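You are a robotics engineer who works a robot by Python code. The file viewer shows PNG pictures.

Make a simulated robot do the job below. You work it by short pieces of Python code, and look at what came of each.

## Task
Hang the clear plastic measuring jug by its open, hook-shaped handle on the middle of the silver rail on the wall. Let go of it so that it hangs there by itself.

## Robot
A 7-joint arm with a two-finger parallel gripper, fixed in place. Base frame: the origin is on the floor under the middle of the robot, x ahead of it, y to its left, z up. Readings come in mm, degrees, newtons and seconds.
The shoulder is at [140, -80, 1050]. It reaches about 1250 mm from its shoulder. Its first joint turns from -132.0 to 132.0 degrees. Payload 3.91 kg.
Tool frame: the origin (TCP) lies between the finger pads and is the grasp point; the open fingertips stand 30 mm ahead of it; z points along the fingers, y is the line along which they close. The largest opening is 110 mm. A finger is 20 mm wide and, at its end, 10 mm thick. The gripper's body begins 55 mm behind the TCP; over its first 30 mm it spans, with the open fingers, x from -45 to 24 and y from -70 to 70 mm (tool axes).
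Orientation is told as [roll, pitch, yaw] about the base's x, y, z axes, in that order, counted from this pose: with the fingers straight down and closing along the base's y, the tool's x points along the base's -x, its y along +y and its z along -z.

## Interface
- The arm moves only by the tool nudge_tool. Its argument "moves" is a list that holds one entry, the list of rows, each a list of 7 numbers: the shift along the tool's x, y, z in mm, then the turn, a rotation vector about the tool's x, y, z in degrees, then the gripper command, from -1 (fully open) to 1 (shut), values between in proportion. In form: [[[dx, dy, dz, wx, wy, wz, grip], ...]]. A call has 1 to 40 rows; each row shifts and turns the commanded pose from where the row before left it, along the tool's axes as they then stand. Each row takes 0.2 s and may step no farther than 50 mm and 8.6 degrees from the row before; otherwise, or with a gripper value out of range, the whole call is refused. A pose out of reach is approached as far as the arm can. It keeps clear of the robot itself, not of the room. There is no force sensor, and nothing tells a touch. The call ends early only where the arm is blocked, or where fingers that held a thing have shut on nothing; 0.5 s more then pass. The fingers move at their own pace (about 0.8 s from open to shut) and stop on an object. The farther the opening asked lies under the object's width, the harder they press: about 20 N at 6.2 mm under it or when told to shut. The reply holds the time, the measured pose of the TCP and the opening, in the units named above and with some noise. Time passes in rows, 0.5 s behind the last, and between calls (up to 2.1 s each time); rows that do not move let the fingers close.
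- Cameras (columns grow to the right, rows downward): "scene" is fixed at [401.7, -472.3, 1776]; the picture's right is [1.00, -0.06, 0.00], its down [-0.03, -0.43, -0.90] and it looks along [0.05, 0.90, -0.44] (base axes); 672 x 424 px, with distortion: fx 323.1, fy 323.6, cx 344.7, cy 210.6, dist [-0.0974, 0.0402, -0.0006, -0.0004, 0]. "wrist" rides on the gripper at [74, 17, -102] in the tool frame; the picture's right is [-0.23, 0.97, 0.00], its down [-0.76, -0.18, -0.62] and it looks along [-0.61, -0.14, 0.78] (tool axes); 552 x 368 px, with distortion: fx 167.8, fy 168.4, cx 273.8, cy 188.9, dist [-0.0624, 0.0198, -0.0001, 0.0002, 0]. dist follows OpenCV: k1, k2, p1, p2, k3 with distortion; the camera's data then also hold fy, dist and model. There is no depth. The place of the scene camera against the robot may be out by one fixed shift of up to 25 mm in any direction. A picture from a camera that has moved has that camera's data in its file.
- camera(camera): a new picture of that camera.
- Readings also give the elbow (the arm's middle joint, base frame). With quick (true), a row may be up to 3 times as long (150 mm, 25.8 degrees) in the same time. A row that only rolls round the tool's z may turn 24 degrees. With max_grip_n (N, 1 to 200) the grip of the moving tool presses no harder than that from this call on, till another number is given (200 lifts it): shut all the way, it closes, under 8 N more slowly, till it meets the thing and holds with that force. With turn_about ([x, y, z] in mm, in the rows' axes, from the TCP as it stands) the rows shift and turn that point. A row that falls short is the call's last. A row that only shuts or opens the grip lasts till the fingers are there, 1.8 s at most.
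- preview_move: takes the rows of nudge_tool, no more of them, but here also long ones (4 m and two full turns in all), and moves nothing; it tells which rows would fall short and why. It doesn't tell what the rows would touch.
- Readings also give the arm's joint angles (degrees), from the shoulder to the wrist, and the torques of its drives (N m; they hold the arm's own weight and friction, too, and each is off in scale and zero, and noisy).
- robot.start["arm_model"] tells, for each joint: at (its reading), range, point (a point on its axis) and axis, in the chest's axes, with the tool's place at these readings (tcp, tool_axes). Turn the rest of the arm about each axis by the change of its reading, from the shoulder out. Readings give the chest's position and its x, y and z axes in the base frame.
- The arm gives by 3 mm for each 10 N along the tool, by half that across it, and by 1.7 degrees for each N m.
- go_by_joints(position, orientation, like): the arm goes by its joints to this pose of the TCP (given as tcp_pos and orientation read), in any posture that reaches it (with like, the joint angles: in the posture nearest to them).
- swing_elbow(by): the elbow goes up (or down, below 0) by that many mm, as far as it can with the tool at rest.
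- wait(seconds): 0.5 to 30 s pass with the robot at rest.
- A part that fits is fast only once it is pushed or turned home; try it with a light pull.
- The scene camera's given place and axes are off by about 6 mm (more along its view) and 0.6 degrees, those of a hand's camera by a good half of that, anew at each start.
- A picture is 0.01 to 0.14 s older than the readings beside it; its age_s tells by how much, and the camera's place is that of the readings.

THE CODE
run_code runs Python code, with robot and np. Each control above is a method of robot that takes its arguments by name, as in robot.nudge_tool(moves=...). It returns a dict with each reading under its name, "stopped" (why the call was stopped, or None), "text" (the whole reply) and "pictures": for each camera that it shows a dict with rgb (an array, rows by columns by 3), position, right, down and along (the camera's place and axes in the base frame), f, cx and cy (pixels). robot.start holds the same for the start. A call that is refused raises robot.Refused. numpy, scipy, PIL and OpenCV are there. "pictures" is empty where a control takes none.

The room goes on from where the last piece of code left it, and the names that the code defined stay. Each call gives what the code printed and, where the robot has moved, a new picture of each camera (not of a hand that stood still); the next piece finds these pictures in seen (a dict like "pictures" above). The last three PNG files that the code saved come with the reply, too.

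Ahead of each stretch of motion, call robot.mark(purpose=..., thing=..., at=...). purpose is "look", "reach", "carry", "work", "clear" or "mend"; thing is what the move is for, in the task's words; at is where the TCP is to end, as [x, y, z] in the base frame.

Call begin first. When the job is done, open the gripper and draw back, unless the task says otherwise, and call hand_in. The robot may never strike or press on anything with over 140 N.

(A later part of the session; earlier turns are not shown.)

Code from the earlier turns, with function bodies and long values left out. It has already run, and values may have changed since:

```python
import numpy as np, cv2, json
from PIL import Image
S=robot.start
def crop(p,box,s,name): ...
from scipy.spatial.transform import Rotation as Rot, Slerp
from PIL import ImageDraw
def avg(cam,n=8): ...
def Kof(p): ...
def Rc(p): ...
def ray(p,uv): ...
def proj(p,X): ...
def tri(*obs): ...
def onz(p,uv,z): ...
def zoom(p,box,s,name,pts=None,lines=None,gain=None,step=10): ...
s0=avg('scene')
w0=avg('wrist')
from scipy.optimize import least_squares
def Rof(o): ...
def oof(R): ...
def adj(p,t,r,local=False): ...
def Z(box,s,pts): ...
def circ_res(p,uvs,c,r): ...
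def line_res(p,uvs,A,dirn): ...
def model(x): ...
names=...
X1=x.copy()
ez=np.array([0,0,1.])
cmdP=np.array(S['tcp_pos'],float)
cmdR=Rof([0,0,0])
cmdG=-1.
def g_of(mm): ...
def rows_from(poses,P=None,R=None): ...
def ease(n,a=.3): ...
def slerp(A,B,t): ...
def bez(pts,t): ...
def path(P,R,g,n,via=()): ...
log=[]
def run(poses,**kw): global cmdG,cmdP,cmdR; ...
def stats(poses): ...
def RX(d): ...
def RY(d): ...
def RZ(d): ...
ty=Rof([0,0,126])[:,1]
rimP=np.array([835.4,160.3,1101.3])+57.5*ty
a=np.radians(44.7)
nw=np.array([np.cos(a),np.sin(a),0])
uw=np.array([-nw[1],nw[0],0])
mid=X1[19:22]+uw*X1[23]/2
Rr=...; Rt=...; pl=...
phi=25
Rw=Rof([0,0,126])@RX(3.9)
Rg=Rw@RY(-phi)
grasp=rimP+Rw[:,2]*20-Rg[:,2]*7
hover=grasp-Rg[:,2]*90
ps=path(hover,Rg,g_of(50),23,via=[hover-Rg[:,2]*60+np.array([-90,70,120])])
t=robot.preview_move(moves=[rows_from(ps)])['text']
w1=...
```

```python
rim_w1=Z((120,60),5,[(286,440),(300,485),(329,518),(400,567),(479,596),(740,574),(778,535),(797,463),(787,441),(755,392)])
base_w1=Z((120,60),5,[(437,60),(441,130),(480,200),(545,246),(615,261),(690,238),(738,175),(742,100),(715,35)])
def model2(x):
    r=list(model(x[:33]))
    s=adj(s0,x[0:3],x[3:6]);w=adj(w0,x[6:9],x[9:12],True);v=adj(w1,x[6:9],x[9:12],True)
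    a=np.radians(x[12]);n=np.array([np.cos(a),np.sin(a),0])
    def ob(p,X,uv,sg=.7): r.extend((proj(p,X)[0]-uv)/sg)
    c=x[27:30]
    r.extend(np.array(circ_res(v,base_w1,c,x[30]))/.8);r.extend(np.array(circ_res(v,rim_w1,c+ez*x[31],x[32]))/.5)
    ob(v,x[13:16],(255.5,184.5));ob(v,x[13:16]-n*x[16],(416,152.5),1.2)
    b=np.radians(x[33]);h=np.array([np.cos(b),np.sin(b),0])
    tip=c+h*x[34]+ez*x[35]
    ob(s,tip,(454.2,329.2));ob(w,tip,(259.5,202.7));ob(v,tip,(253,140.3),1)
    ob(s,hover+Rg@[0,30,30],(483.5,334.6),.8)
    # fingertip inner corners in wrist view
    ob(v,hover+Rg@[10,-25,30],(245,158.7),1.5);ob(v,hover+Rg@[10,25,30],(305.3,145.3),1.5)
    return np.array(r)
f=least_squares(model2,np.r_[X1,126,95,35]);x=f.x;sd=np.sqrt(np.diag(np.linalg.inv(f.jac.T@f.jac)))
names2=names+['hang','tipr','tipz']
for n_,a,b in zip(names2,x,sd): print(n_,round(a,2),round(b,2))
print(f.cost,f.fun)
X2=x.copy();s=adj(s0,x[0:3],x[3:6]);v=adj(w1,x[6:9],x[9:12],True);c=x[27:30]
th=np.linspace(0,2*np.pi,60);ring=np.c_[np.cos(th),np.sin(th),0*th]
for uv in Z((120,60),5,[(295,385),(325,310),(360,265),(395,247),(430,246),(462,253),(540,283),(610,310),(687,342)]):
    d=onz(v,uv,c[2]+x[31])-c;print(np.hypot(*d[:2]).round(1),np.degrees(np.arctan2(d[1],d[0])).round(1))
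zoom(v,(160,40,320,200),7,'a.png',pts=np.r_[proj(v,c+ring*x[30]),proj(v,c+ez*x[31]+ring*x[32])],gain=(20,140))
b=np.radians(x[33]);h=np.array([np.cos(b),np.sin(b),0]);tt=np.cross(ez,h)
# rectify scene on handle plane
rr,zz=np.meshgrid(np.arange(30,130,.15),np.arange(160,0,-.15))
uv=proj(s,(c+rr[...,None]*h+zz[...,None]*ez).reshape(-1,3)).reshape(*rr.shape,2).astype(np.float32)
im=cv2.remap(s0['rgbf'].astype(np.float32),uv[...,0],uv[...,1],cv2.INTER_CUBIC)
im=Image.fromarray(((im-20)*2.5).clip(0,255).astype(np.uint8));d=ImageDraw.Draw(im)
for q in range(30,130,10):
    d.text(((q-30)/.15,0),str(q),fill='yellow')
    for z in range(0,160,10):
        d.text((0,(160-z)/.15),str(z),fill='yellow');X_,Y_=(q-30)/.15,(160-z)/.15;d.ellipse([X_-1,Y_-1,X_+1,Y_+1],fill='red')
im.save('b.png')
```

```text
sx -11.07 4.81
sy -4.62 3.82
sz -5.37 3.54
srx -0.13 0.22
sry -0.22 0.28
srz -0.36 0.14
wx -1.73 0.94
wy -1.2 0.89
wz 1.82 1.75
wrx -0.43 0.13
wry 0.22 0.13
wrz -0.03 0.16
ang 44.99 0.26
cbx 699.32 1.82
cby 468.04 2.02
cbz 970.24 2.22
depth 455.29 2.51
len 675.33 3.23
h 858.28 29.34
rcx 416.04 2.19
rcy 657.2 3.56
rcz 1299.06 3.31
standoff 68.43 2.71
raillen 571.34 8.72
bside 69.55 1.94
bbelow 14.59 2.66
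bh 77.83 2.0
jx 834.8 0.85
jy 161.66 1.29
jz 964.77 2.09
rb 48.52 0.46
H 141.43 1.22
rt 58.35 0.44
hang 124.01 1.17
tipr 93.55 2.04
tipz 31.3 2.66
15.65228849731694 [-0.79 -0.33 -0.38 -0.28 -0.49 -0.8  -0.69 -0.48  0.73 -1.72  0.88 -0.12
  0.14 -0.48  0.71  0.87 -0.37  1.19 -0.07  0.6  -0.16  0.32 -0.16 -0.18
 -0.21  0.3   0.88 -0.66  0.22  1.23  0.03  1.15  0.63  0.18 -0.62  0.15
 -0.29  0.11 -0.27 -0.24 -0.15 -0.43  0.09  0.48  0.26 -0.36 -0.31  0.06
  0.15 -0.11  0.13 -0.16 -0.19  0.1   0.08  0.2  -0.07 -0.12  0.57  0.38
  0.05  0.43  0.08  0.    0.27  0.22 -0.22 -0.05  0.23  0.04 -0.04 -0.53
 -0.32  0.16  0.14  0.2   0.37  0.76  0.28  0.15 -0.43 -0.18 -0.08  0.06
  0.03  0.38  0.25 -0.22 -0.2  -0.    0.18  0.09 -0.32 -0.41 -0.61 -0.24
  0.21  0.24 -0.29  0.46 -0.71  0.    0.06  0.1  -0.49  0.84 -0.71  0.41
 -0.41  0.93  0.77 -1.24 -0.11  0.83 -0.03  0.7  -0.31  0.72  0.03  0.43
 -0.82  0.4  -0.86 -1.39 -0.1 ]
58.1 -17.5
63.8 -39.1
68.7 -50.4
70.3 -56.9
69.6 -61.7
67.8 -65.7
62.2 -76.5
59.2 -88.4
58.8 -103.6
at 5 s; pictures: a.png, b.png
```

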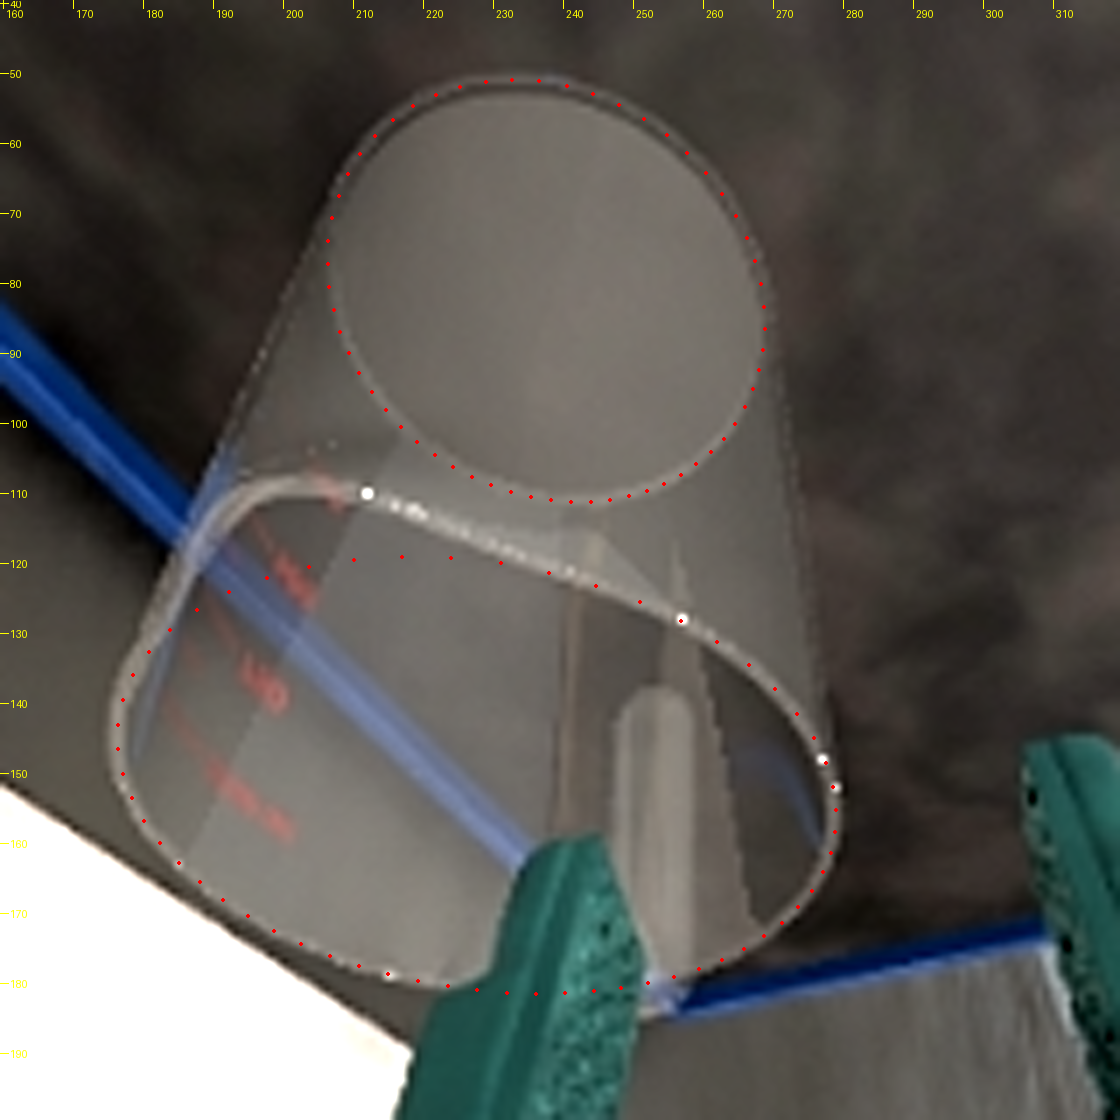

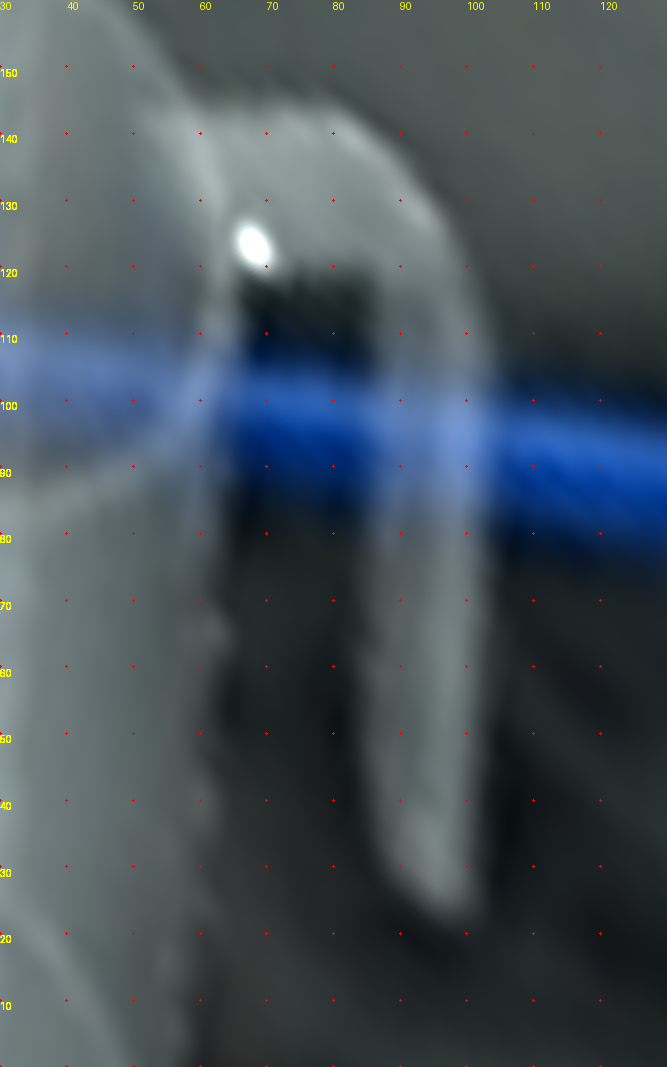

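```python
jc=X2[27:30].copy();JH=X2[31];yawj=123.5
Rj0=RZ(yawj)   # jug frame: x to handle, z up, origin at base centre
Rw=Rof([0,0,yawj])@RX(4.0);Rg2=Rw@RY(-phi)
rimP=jc+ez*JH+Rj0[:,1]*58.2
grasp=rimP+Rw[:,2]*22-Rg2[:,2]*6
hover1,Rg1=hover.copy(),Rg.copy()
ps=path(grasp,Rg2,g_of(36),8);ps+=[(grasp,Rg2,g_of(36)),(grasp,Rg2,1.),(grasp,Rg2,1.)];stats(ps)
robot.mark(purpose='reach',thing='clear plastic measuring jug',at=[float(v) for v in grasp])
r=run(ps)
s2=avg('scene');w2=avg('wrist')
def cal(p,x=None):
    x=X2 if x is None else x
    return adj(p,x[0:3],x[3:6]) if p['f']>300 else adj(p,x[6:9],x[9:12],True)
hl=np.array([[58,0,132],[68,0,132],[78,0,132],[87,0,127],[92,0,119],[93.5,0,108],[93.5,0,90],[93.5,0,70],[93.5,0,50],[93.5,0,31]],float)
JM=np.r_[ring*48.5,ring*58.3+ez*JH,hl,hl+[0,9,0],hl-[0,9,0],[[-70.3,0,JH]]]
W=jc+JM@Rj0.T
zoom(w2,(110,40,350,250),5,'a.png',pts=proj(cal(w2),W),gain=(10,180),step=20)
zoom(s2,(430,270,550,385),8,'b.png',pts=proj(cal(s2),W),gain=(10,170))
```

```text
11 max step 14.295886730612354 0.3967762504386867
clock: 8.1
tcp_pos: [789.0, 126.5, 1089.4]
orientation: [-4.4, -25.0, 125.3]
finger_gap: 6.7
joint angles: [-26.6, 25.6, -20.8, 100.6, 35.7, 68.4, -134.7]
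joint torques: [0.86, -37.62, -3.85, -12.57, 0.29, 0.21, -0.02]
elbow: [387.8, 29.1, 1519.5]
joints allow a turn about the tool's z of: [330.0, -40.0]
chest position: [141.3, 0.2, 1051.0]
chest axes: [[1.0, -0.0002, -0.0001], [0.0002, 1.0, 0.0], [0.0001, 0.0, 1.0]]
cmd [ 788.63  128.06 1089.68] [ -4.41 -24.93 125.36] stopped None
at 8 s; pictures: scene, wrist, a.png, b.png
```

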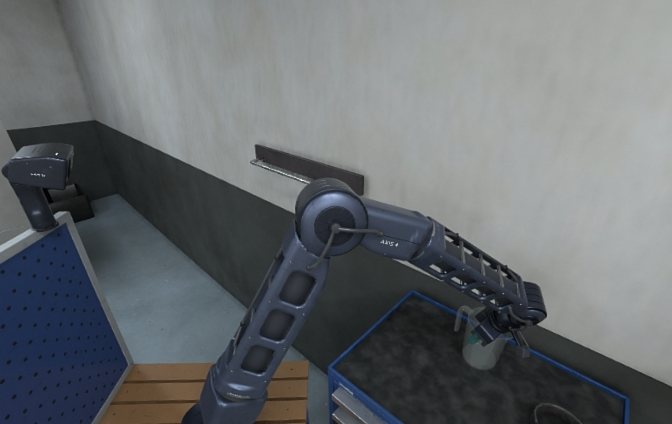

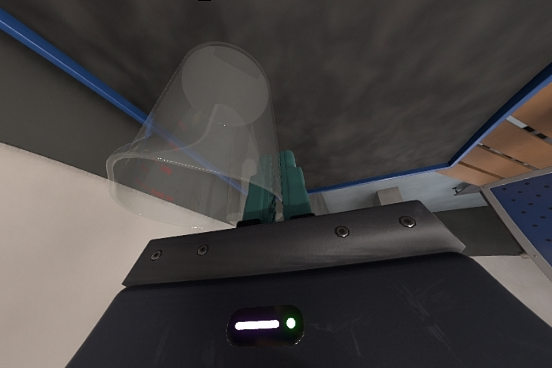

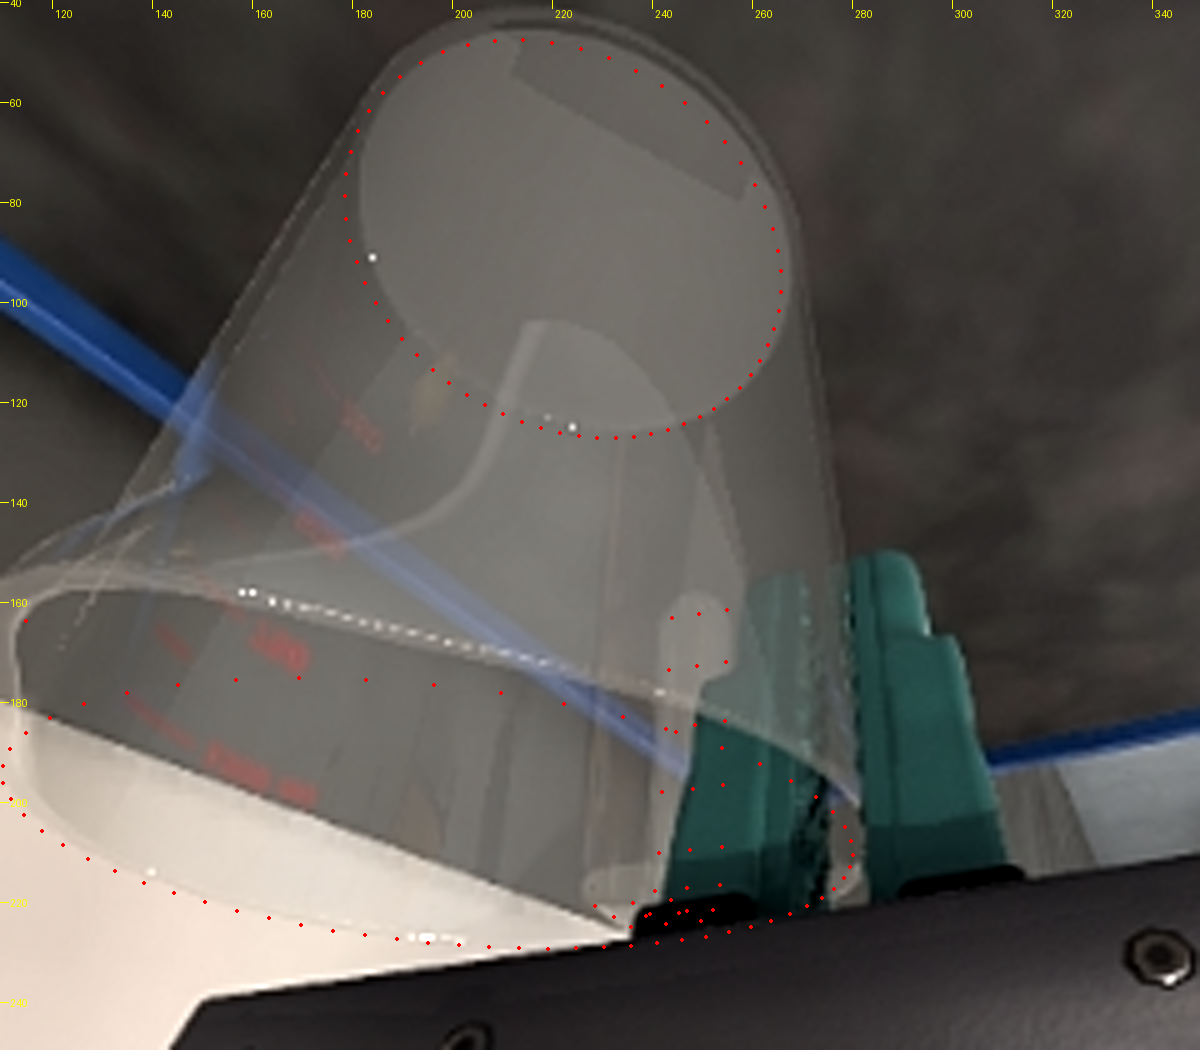

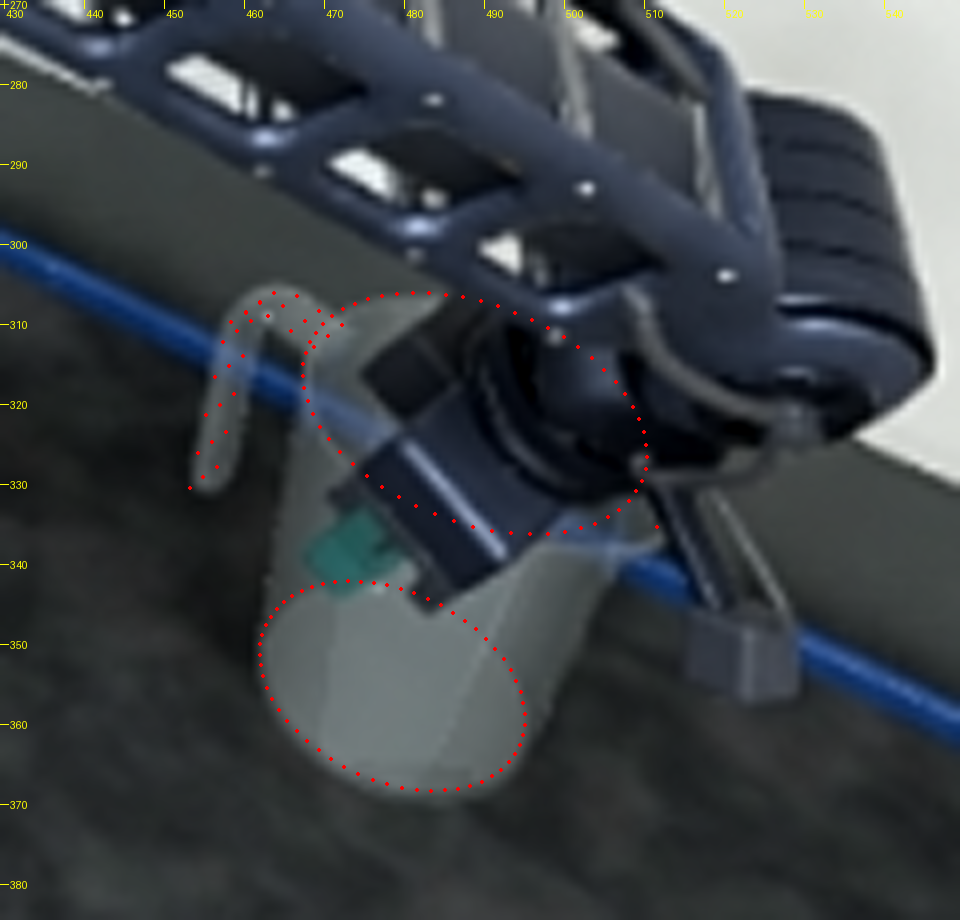

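```python
a=np.radians(X2[12]);nw=np.array([np.cos(a),np.sin(a),0]);uw=np.array([-nw[1],nw[0],0])
mid=X2[19:22]+uw*X2[23]/2;print(mid)
# tool in jug frame
Rjt=Rj0.T@Rg2;Pjt=Rj0.T@(grasp-jc);print(Pjt)
def tool_for(railj,th):
    Rj=RZ(np.degrees(np.arctan2(nw[1],nw[0])))@RY(-th);o=mid-Rj@np.array(railj,float)
    return o+Rj@Pjt,Rj@Rjt
Ppre,Rpre=tool_for([80,0,-25],10);print(Ppre,oof(Rpre))
lift=grasp+ez*90-nw*10+uw*15
ps=path(lift,Rg2,1.,7,via=[grasp+ez*50]);stats(ps)
robot.mark(purpose='carry',thing='clear plastic measuring jug',at=[float(v) for v in tool_for([80,0,119],45)[0]])
r=run(ps)
s3=avg('scene');w3=avg('wrist')
def jugW(P,R,M=None):
    M=JM if M is None else M
    return P+((M-Pjt)@Rjt)@R.T
W=jugW(cmdP,cmdR)
zoom(w3,(100,30,340,250),5,'a.png',pts=proj(cal(w3),W),gain=(10,180),step=20)
zoom(s3,(430,250,550,365),8,'b.png',pts=proj(cal(s3),W),gain=(10,190))
```

```text
[ 214.08  859.24 1299.06]
[ -2.54  57.04 124.91]
[  97.85  823.72 1432.36] [ -4.81 -34.93  47.05]
7 max step 17.04797338460717 0.0
clock: 10.1
tcp_pos: [772.5, 131.7, 1179.0]
orientation: [-4.1, -25.0, 125.2]
finger_gap: 6.6
joint angles: [-28.7, 19.8, -22.1, 97.9, 32.5, 75.0, -128.8]
joint torques: [0.62, -36.26, -3.45, -14.89, 0.7, 0.32, -0.12]
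elbow: [345.2, 10.5, 1542.1]
joints allow a turn about the tool's z of: [330.0, -50.0]
chest position: [141.3, 0.2, 1051.0]
chest axes: [[1.0, -0.0002, -0.0001], [0.0002, 1.0, 0.0], [0.0001, 0.0, 1.0]]
cmd [ 770.96  131.6  1179.68] [ -4.41 -24.93 125.36] stopped None
at 10 s; pictures: scene, wrist, a.png, b.png
```

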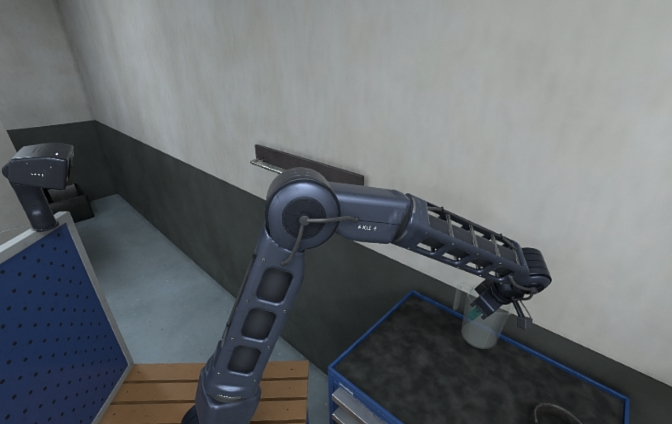

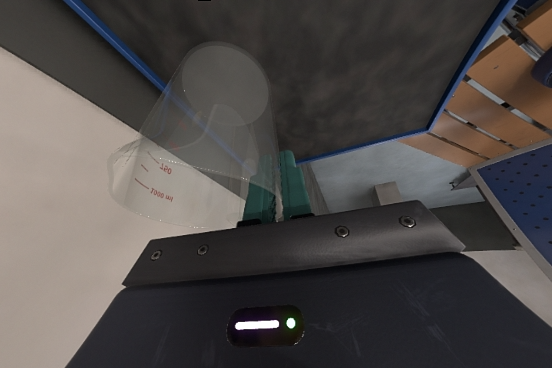

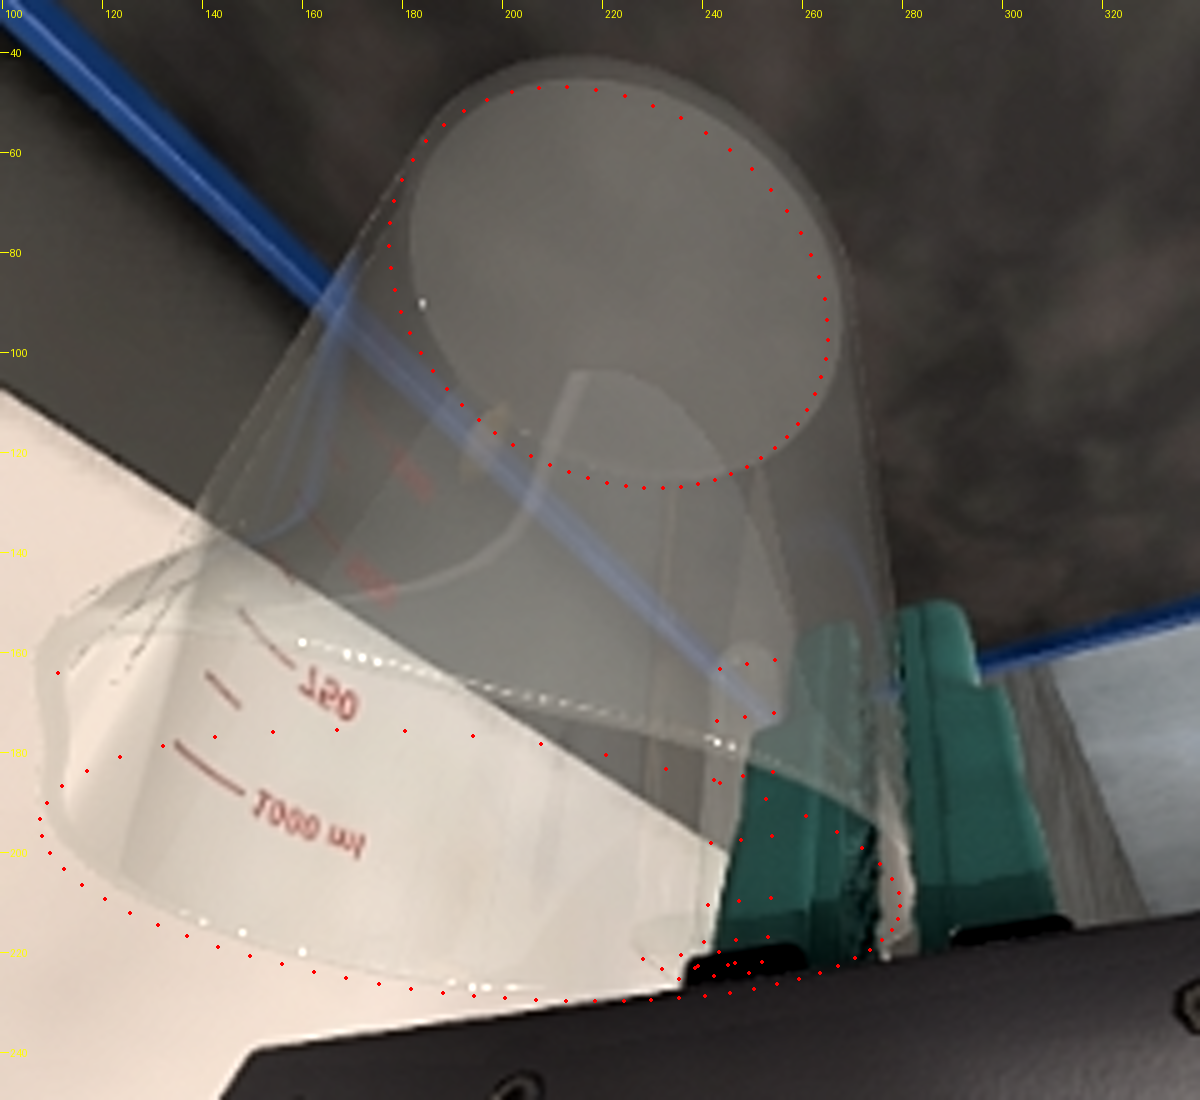

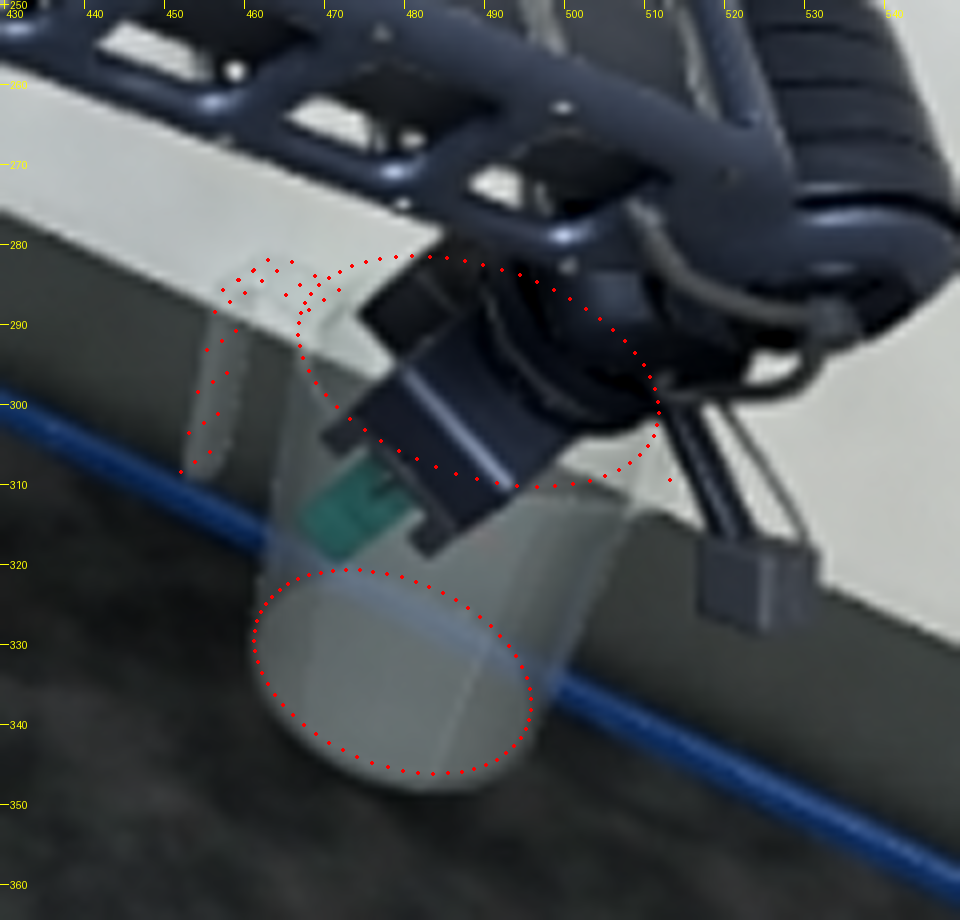

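```python
def clear(ps):
    out=[]
    for P,R,g in ps:
        W=jugW(P,R)-mid;n=W@nw;u=W@uw;z=W[:,2]
        du=np.maximum(0,np.abs(u)-290)
        out.append((np.sqrt(n**2+z**2+du**2).min(),n.max()))
    return np.array(out).T
ps=path(Ppre,Rpre,1.,30,via=[cmdP+uw*250+ez*190-nw*50,Ppre-uw*230+ez*20-nw*80]);stats(ps)
cl=clear(ps);print(cl)
t=robot.preview_move(moves=[rows_from(ps)])['text'];print(t)
if 'every row' in t and cl[0].min()>30 and cl[1].max()<30:
    r=run(ps)
    s4=avg('scene');w4=avg('wrist')
    W=jugW(cmdP,cmdR)
    railpts=np.array([mid+uw*q for q in np.linspace(-X2[23]/2,X2[23]/2,21)])
    zoom(w4,(0,0,552,260),3,'a.png',pts=proj(cal(w4),railpts),step=20)
    zoom(s4,(200,80,375,210),7,'b.png',pts=proj(cal(s4),W))
```

```text
30 max step 47.9049169203422 3.367331882129982
[[549.56 541.   526.83 507.26 482.64 453.46 420.23 384.27 346.85 308.77
  269.92 230.66 190.97 151.52 113.4   79.21  55.37  46.63  50.51  54.02
   56.88  58.94  60.12  57.33  53.48  49.53  45.88  42.85  40.89  40.22]
 [ -6.48  -8.31 -11.26 -15.12 -19.86 -25.21 -30.89 -36.73 -40.94 -41.15
  -41.16 -40.96 -40.51 -39.81 -38.82 -37.53 -35.9  -33.91 -31.53 -28.74
  -25.49 -21.77 -17.68 -13.37  -9.06  -5.01  -1.49   1.24   2.98   3.57]]
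every row is in reach
clock: 16.6
tcp_pos: [96.2, 823.2, 1432.1]
orientation: [-4.7, -35.0, 47.0]
finger_gap: 6.6
joint angles: [-91.7, 37.5, 18.8, 41.8, -43.4, 86.3, 56.5]
joint torques: [0.89, -50.44, 2.1, -15.33, -0.57, -0.49, -0.22]
elbow: [114.9, 281.3, 1450.1]
joints allow a turn about the tool's z of: [120.0, -230.0]
chest position: [141.2, 0.2, 1051.0]
chest axes: [[1.0, -0.0002, 0.0], [0.0002, 1.0, -0.0001], [0.0, 0.0001, 1.0]]
cmd [  97.85  823.72 1432.36] [ -4.81 -34.93  47.05] stopped None
at 17 s; pictures: scene, wrist, a.png, b.png
```

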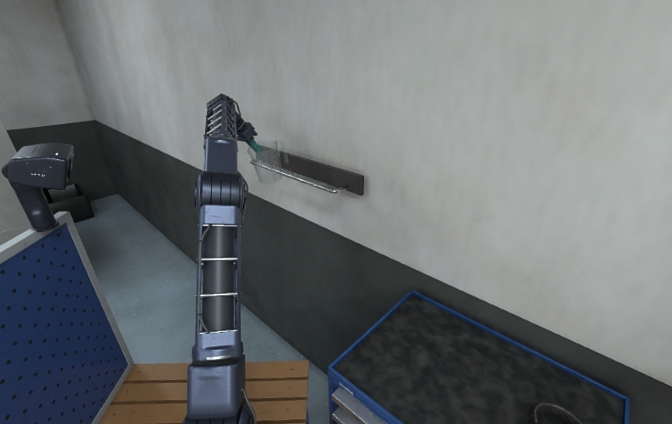

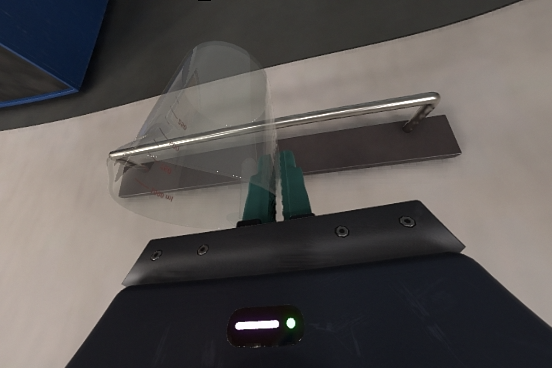

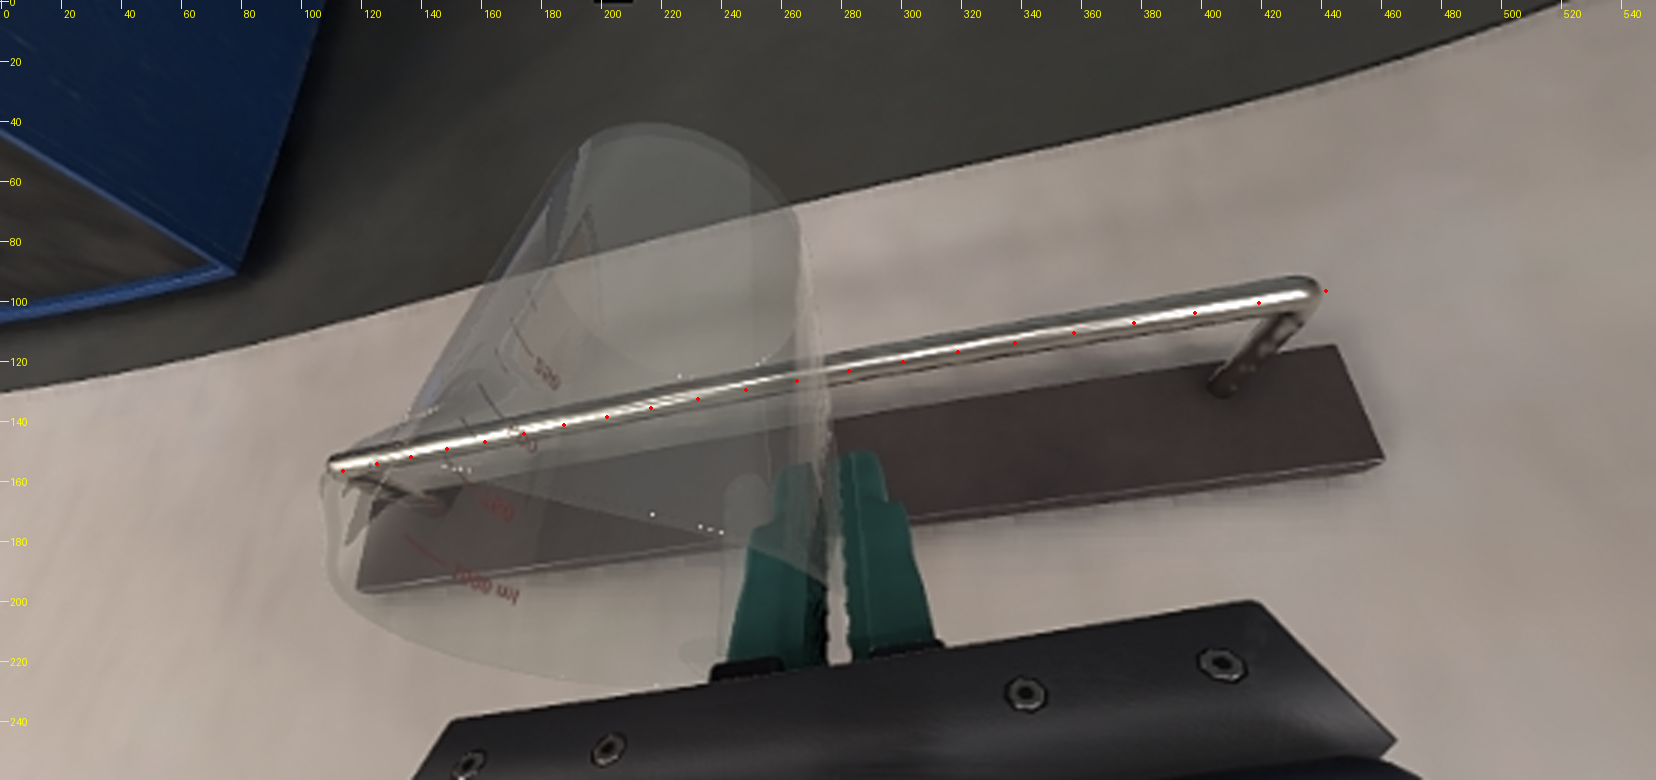

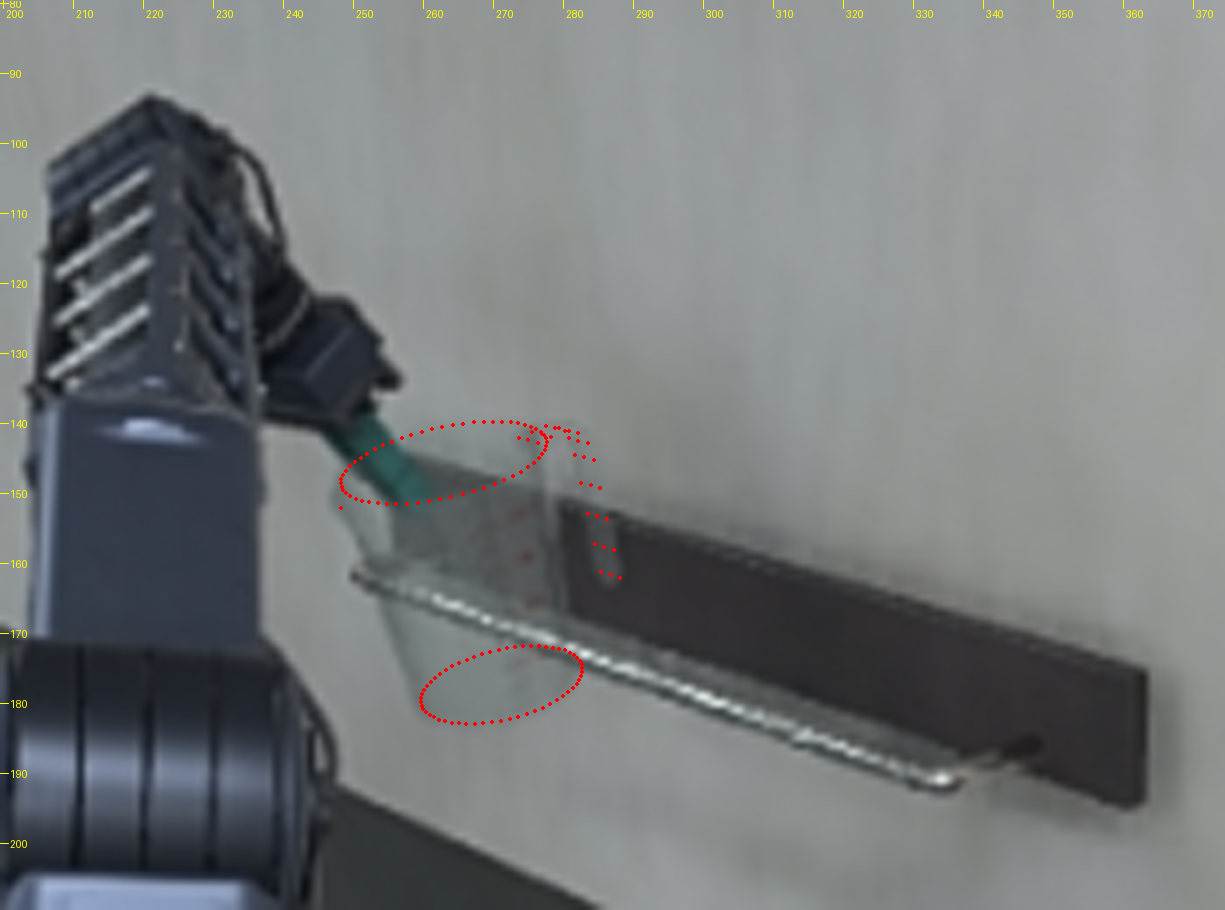

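```python
zoom(w4,(100,120,200,205),11,'a.png',gain=(30,220))
zoom(w4,(370,80,470,165),11,'b.png',gain=(10,200))
zoom(w4,(170,30,300,235),5,'c.png',gain=(50,170))
```

```text
at 17 s; pictures: a.png, b.png, c.png
```

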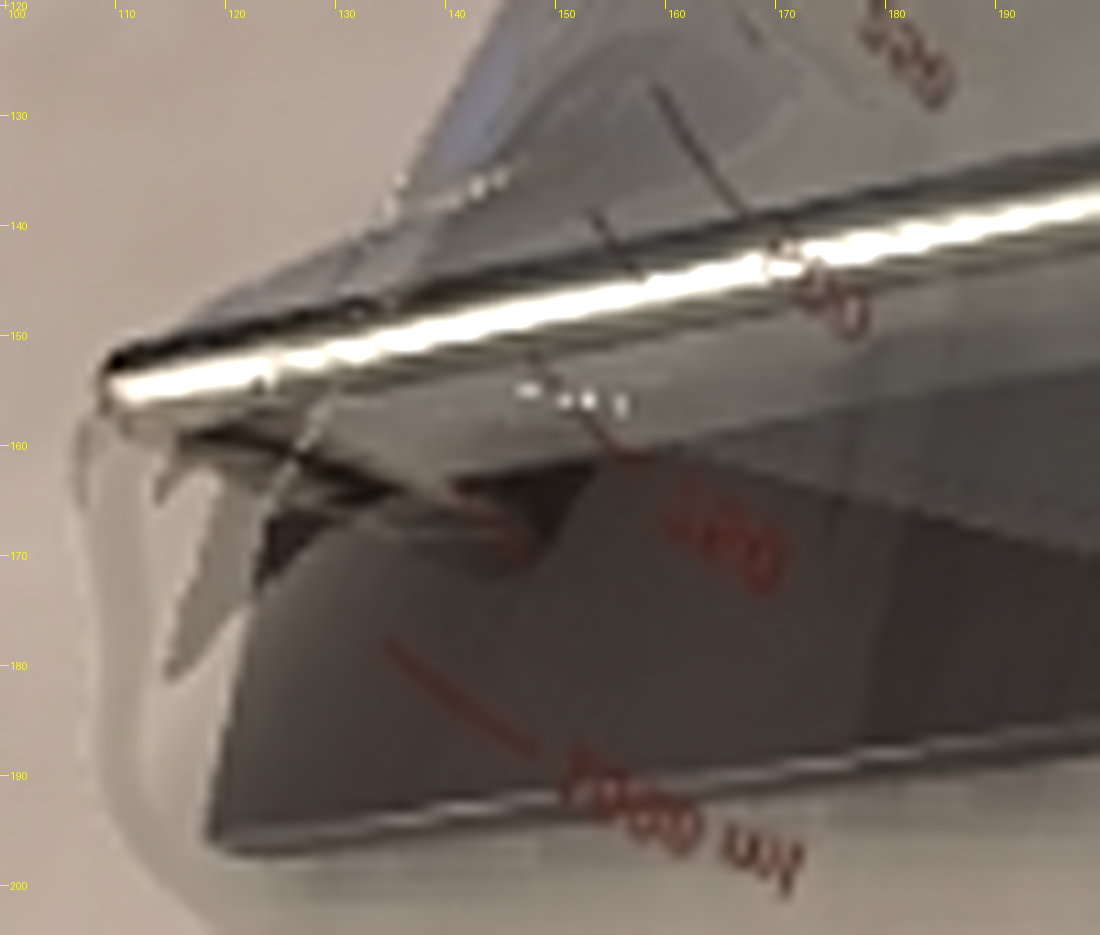

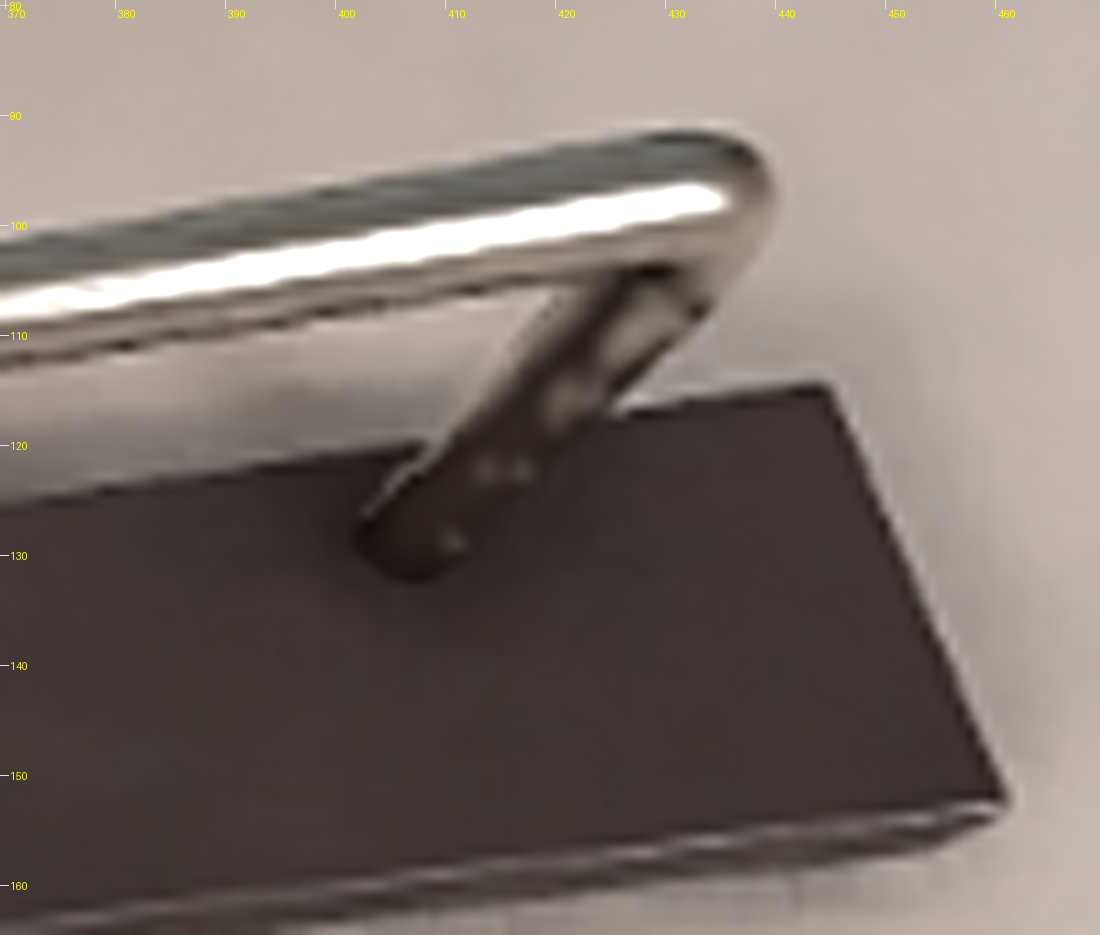

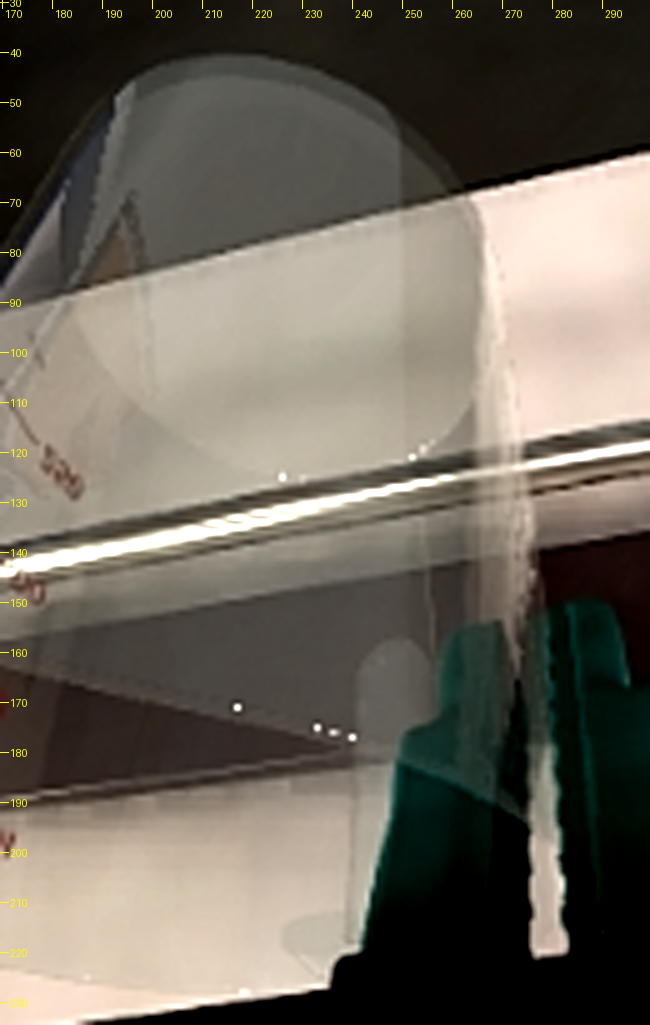

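```python
def orth(R): U,_,Vt=np.linalg.svd(R);return U@Vt
rs=[robot.camera(camera='wrist') for i in range(6)]
print(rs[0].keys())
try:
    Rtc=orth(np.mean([Rof(q['orientation']).T@Rc(q['pictures']['wrist']) for q in rs],0))
    Ptc=np.mean([Rof(q['orientation']).T@(q['pictures']['wrist']['position']-np.array(q['tcp_pos'])) for q in rs],0)
except KeyError:
    Rtc=orth(Rof(S['orientation']).T@Rc(S['pictures']['wrist']));Ptc=Rof(S['orientation']).T@(S['pictures']['wrist']['position']-np.array(S['tcp_pos']))
print(Ptc)
def toolpose(w):
    R=orth(Rc(w))@Rtc.T;return w['position']-R@Ptc,R
for w_ in (w0,w1,w2,w3,w4): P,R=toolpose(w_);print(P,oof(R))
top4=np.r_[Z((100,120),11,[(220,325),(560,254),(900,180),(1090,141)]),Z((370,80),11,[(10,242),(250,200),(500,157),(620,137)]),Z((170,30),5,[(600,431),(300,489)])]
bot4=np.r_[Z((100,120),11,[(400,388),(650,338),(1080,252)]),Z((370,80),11,[(10,371),(250,331),(500,292)]),Z((170,30),5,[(600,486),(300,542)])]
top0=Z((390,10),5,[(300,483),(500,326),(700,164)]);bot0=Z((390,10),5,[(300,548),(500,382),(700,234)])
def edge_res(p,uvs,A,dirn,rad):
    e=np.array(line_res(p,uvs,A,dirn));D=np.linalg.norm(np.cross(A-p['position'],dirn))
    return np.abs(e)-p['f']*rad/D
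th=np.linspace(0,2*np.pi,181);ring2=np.c_[np.cos(th),np.sin(th),0*th]
def curve_res(p,uvs,Wp):
    q=proj(p,Wp);out=[]
    for uv in uvs:
        m=(q[1:]+q[:-1])/2;i=np.argmin(((m-uv)**2).sum(1));t=q[i+1]-q[i];t/=np.linalg.norm(t);e=uv-q[i];out.append(e[0]*t[1]-e[1]*t[0])
    return np.array(out)
rim_h=np.r_[Z((100,30),5,[(203,921),(243,932),(302,952),(472,987),(512,987),(716,742),(800,783)])]
base_h=np.r_[Z((100,30),5,[(480,84),(580,60),(700,92),(790,172),(838,330),(800,420),(740,466),(650,478),(520,437),(440,340)])]
base_s3=Z((430,250),8,[(253,680),(290,744),(360,783),(440,793),(505,773),(535,730)])
TP={k:toolpose(w_) for k,w_ in dict(a=w2,b=w3,c=w4).items()}
def jugT(y):
    # jug frame -> tool frame, with small correction about the grasp
    R=Rjt.T@Rot.from_rotvec(np.radians(y[3:6])).as_matrix();return Rjt.T@y[:3]-R@Pjt,R
def model3(x):
    r=list(model2(x[:36]))
    s=cal(s0,x);w=cal(w0,x);v=cal(w4,x)
    a=np.radians(x[12]);n=np.array([np.cos(a),np.sin(a),0]);u=np.array([-n[1],n[0],0])
    def ob(p,X,uv,sg=.7): r.extend((proj(p,X)[0]-uv)/sg)
    rc=x[19:22];rf=rc+n*x[22]
    ob(v,rf,(143.5,167.8),1.2);ob(v,rf+u*x[23],(406.5,127.8),1)
    b=rf-u*x[24]-ez*x[25];L=x[23]+2*x[24]
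    ob(v,b,(123.7,166),1);ob(v,b+ez*x[26],(118.2,195.8));ob(v,b+u*L,(445,114.1));ob(v,b+u*L+ez*x[26],(461.3,152.4))
    ob(v,x[13:16],(79.5,90),1.5)
    r.extend(edge_res(v,np.r_[top4,bot4],rc,u,x[36])/.7)
    y=x[37:43];r.extend(y/np.array([4,2,3,3,3,4]))
    p,Rj=jugT(y)
    def JW(k,M): P,R=TP[k];return P+(p+np.atleast_2d(M)@Rj.T)@R.T
    v3=cal(w3,x);tip=[x[34],0,x[35]]
    r.extend(curve_res(v3,rim_h,JW('b',ring2*x[32]+ez*x[31]))/.7);r.extend(curve_res(v3,base_h,JW('b',ring2*x[30]))/1.)
    r.extend(curve_res(s,base_s3,JW('b',ring2*x[30]))/.8)
    ob(v,JW('c',tip),(248.7,160.5),1);ob(s,JW('a',tip),(455.3,329.4));ob(s,JW('b',tip),(454.7,308));ob(s,JW('c',tip),(286.7,162))
    r.append((x[33]-123)/.8)
    return np.array(r)
f=least_squares(model3,np.r_[X2,9,np.zeros(6)]);x=f.x;sd=np.sqrt(np.diag(np.linalg.inv(f.jac.T@f.jac)))
names3=names2+'rrad dx dy dz rx ry rz'.split()
print({n_:(float(round(a,2)),float(round(b,2))) for n_,a,b in zip(names3,x,sd)})
print(f.cost,f.fun[123:]);X3=x.copy()
a=np.radians(x[12]);nw=np.array([np.cos(a),np.sin(a),0]);uw=np.array([-nw[1],nw[0],0]);mid=x[19:22]+uw*x[23]/2;print(mid)
p,Rj=jugT(x[37:43]);P,R=TP['c'];print('rail in jug',Rj.T@(R.T@(mid-P)-p),Rj.T@R.T@uw,Rj.T@R.T@ez)
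v=cal(w4,x);print('wall',(onz(v,(454,157),x[21]-x[25]+x[26])-mid)@nw,(onz(cal(w0,x),(438.5,200.5),x[21]-x[25]+x[26])-mid)@nw)
print(edge_res(cal(w0,x),np.r_[top0,bot0],mid,uw,x[36]))
```

```text
dict_keys(['stopped', 'text', 'taken', 'pictures'])
[  73.35   17.05 -102.  ]
[ 339.1  410.  1470.7] [ 0.1 -0.1 -0.1]
[ 809.33   91.96 1169.61] [ -4.19 -25.04 127.85]
[ 788.75  127.07 1089.73] [ -4.14 -25.17 125.4 ]
[ 770.28  131.29 1179.16] [ -3.99 -25.16 125.2 ]
[  96.04  822.65 1432.68] [ -4.69 -35.17  47.14]
{'sx': (-11.73, 3.72), 'sy': (-1.81, 2.67), 'sz': (-3.89, 3.31), 'srx': (-0.29, 0.18), 'sry': (-0.18, 0.19), 'srz': (-0.4, 0.12), 'wx': (-1.81, 0.86), 'wy': (-1.08, 0.85), 'wz': (2.0, 0.99), 'wrx': (-0.37, 0.12), 'wry': (0.25, 0.11), 'wrz': (-0.27, 0.09), 'ang': (45.12, 0.16), 'cbx': (699.45, 1.53), 'cby': (469.72, 1.64), 'cbz': (969.04, 1.9), 'depth': (456.69, 2.09), 'len': (676.91, 2.79), 'h': (848.37, 27.98), 'rcx': (415.34, 1.53), 'rcy': (655.64, 1.69), 'rcz': (1298.57, 1.78), 'standoff': (70.71, 1.63), 'raillen': (560.76, 2.68), 'bside': (67.88, 1.22), 'bbelow': (15.72, 1.57), 'bh': (76.88, 1.25), 'jx': (834.97, 0.71), 'jy': (162.23, 0.96), 'jz': (963.79, 1.66), 'rb': (48.87, 0.35), 'H': (142.3, 0.93), 'rt': (58.48, 0.37), 'hang': (123.2, 0.63), 'tipr': (94.69, 1.33), 'tipz': (29.67, 1.7), 'rrad': (6.95, 0.29), 'dx': (-2.22, 1.74), 'dy': (0.6, 1.11), 'dz': (-1.52, 1.5), 'rx': (0.43, 0.4), 'ry': (-1.0, 0.56), 'rz': (-2.12, 0.92)}
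36.43423393842551 [-1.23 -0.01  0.99  0.48 -0.1  -0.42  0.19  0.31 -0.47  0.55  0.02 -0.46
  0.14  0.26 -1.2   0.01 -1.14 -0.55  0.34  0.64  0.5   0.47  0.26  0.05
  0.49 -0.3  -1.63 -1.27 -0.77  0.39 -0.1  -0.32  1.37  1.58 -0.56  0.3
 -0.51  0.14 -0.33 -0.53 -0.06  0.67 -0.18 -1.15  0.02 -0.4   0.62  0.36
  0.09 -0.53 -0.12  0.73  0.77 -0.18 -0.29 -1.37  0.74 -0.66 -1.83 -1.35
 -0.49 -0.37 -0.96 -0.35  0.4   0.43  0.44 -0.52 -0.12 -0.51 -0.41  0.25]
[ 216.66  853.48 1298.57]
rail in jug [ 80.85  -5.58 -25.43] [-0.04  1.   -0.01] [0.19 0.02 0.98]
wall 87.81429222971192 84.88765834819431
[-0.1  -0.87 -0.44  0.39 -0.42 -0.38]
at 17 s; pictures: none, as the robot has not moved
```

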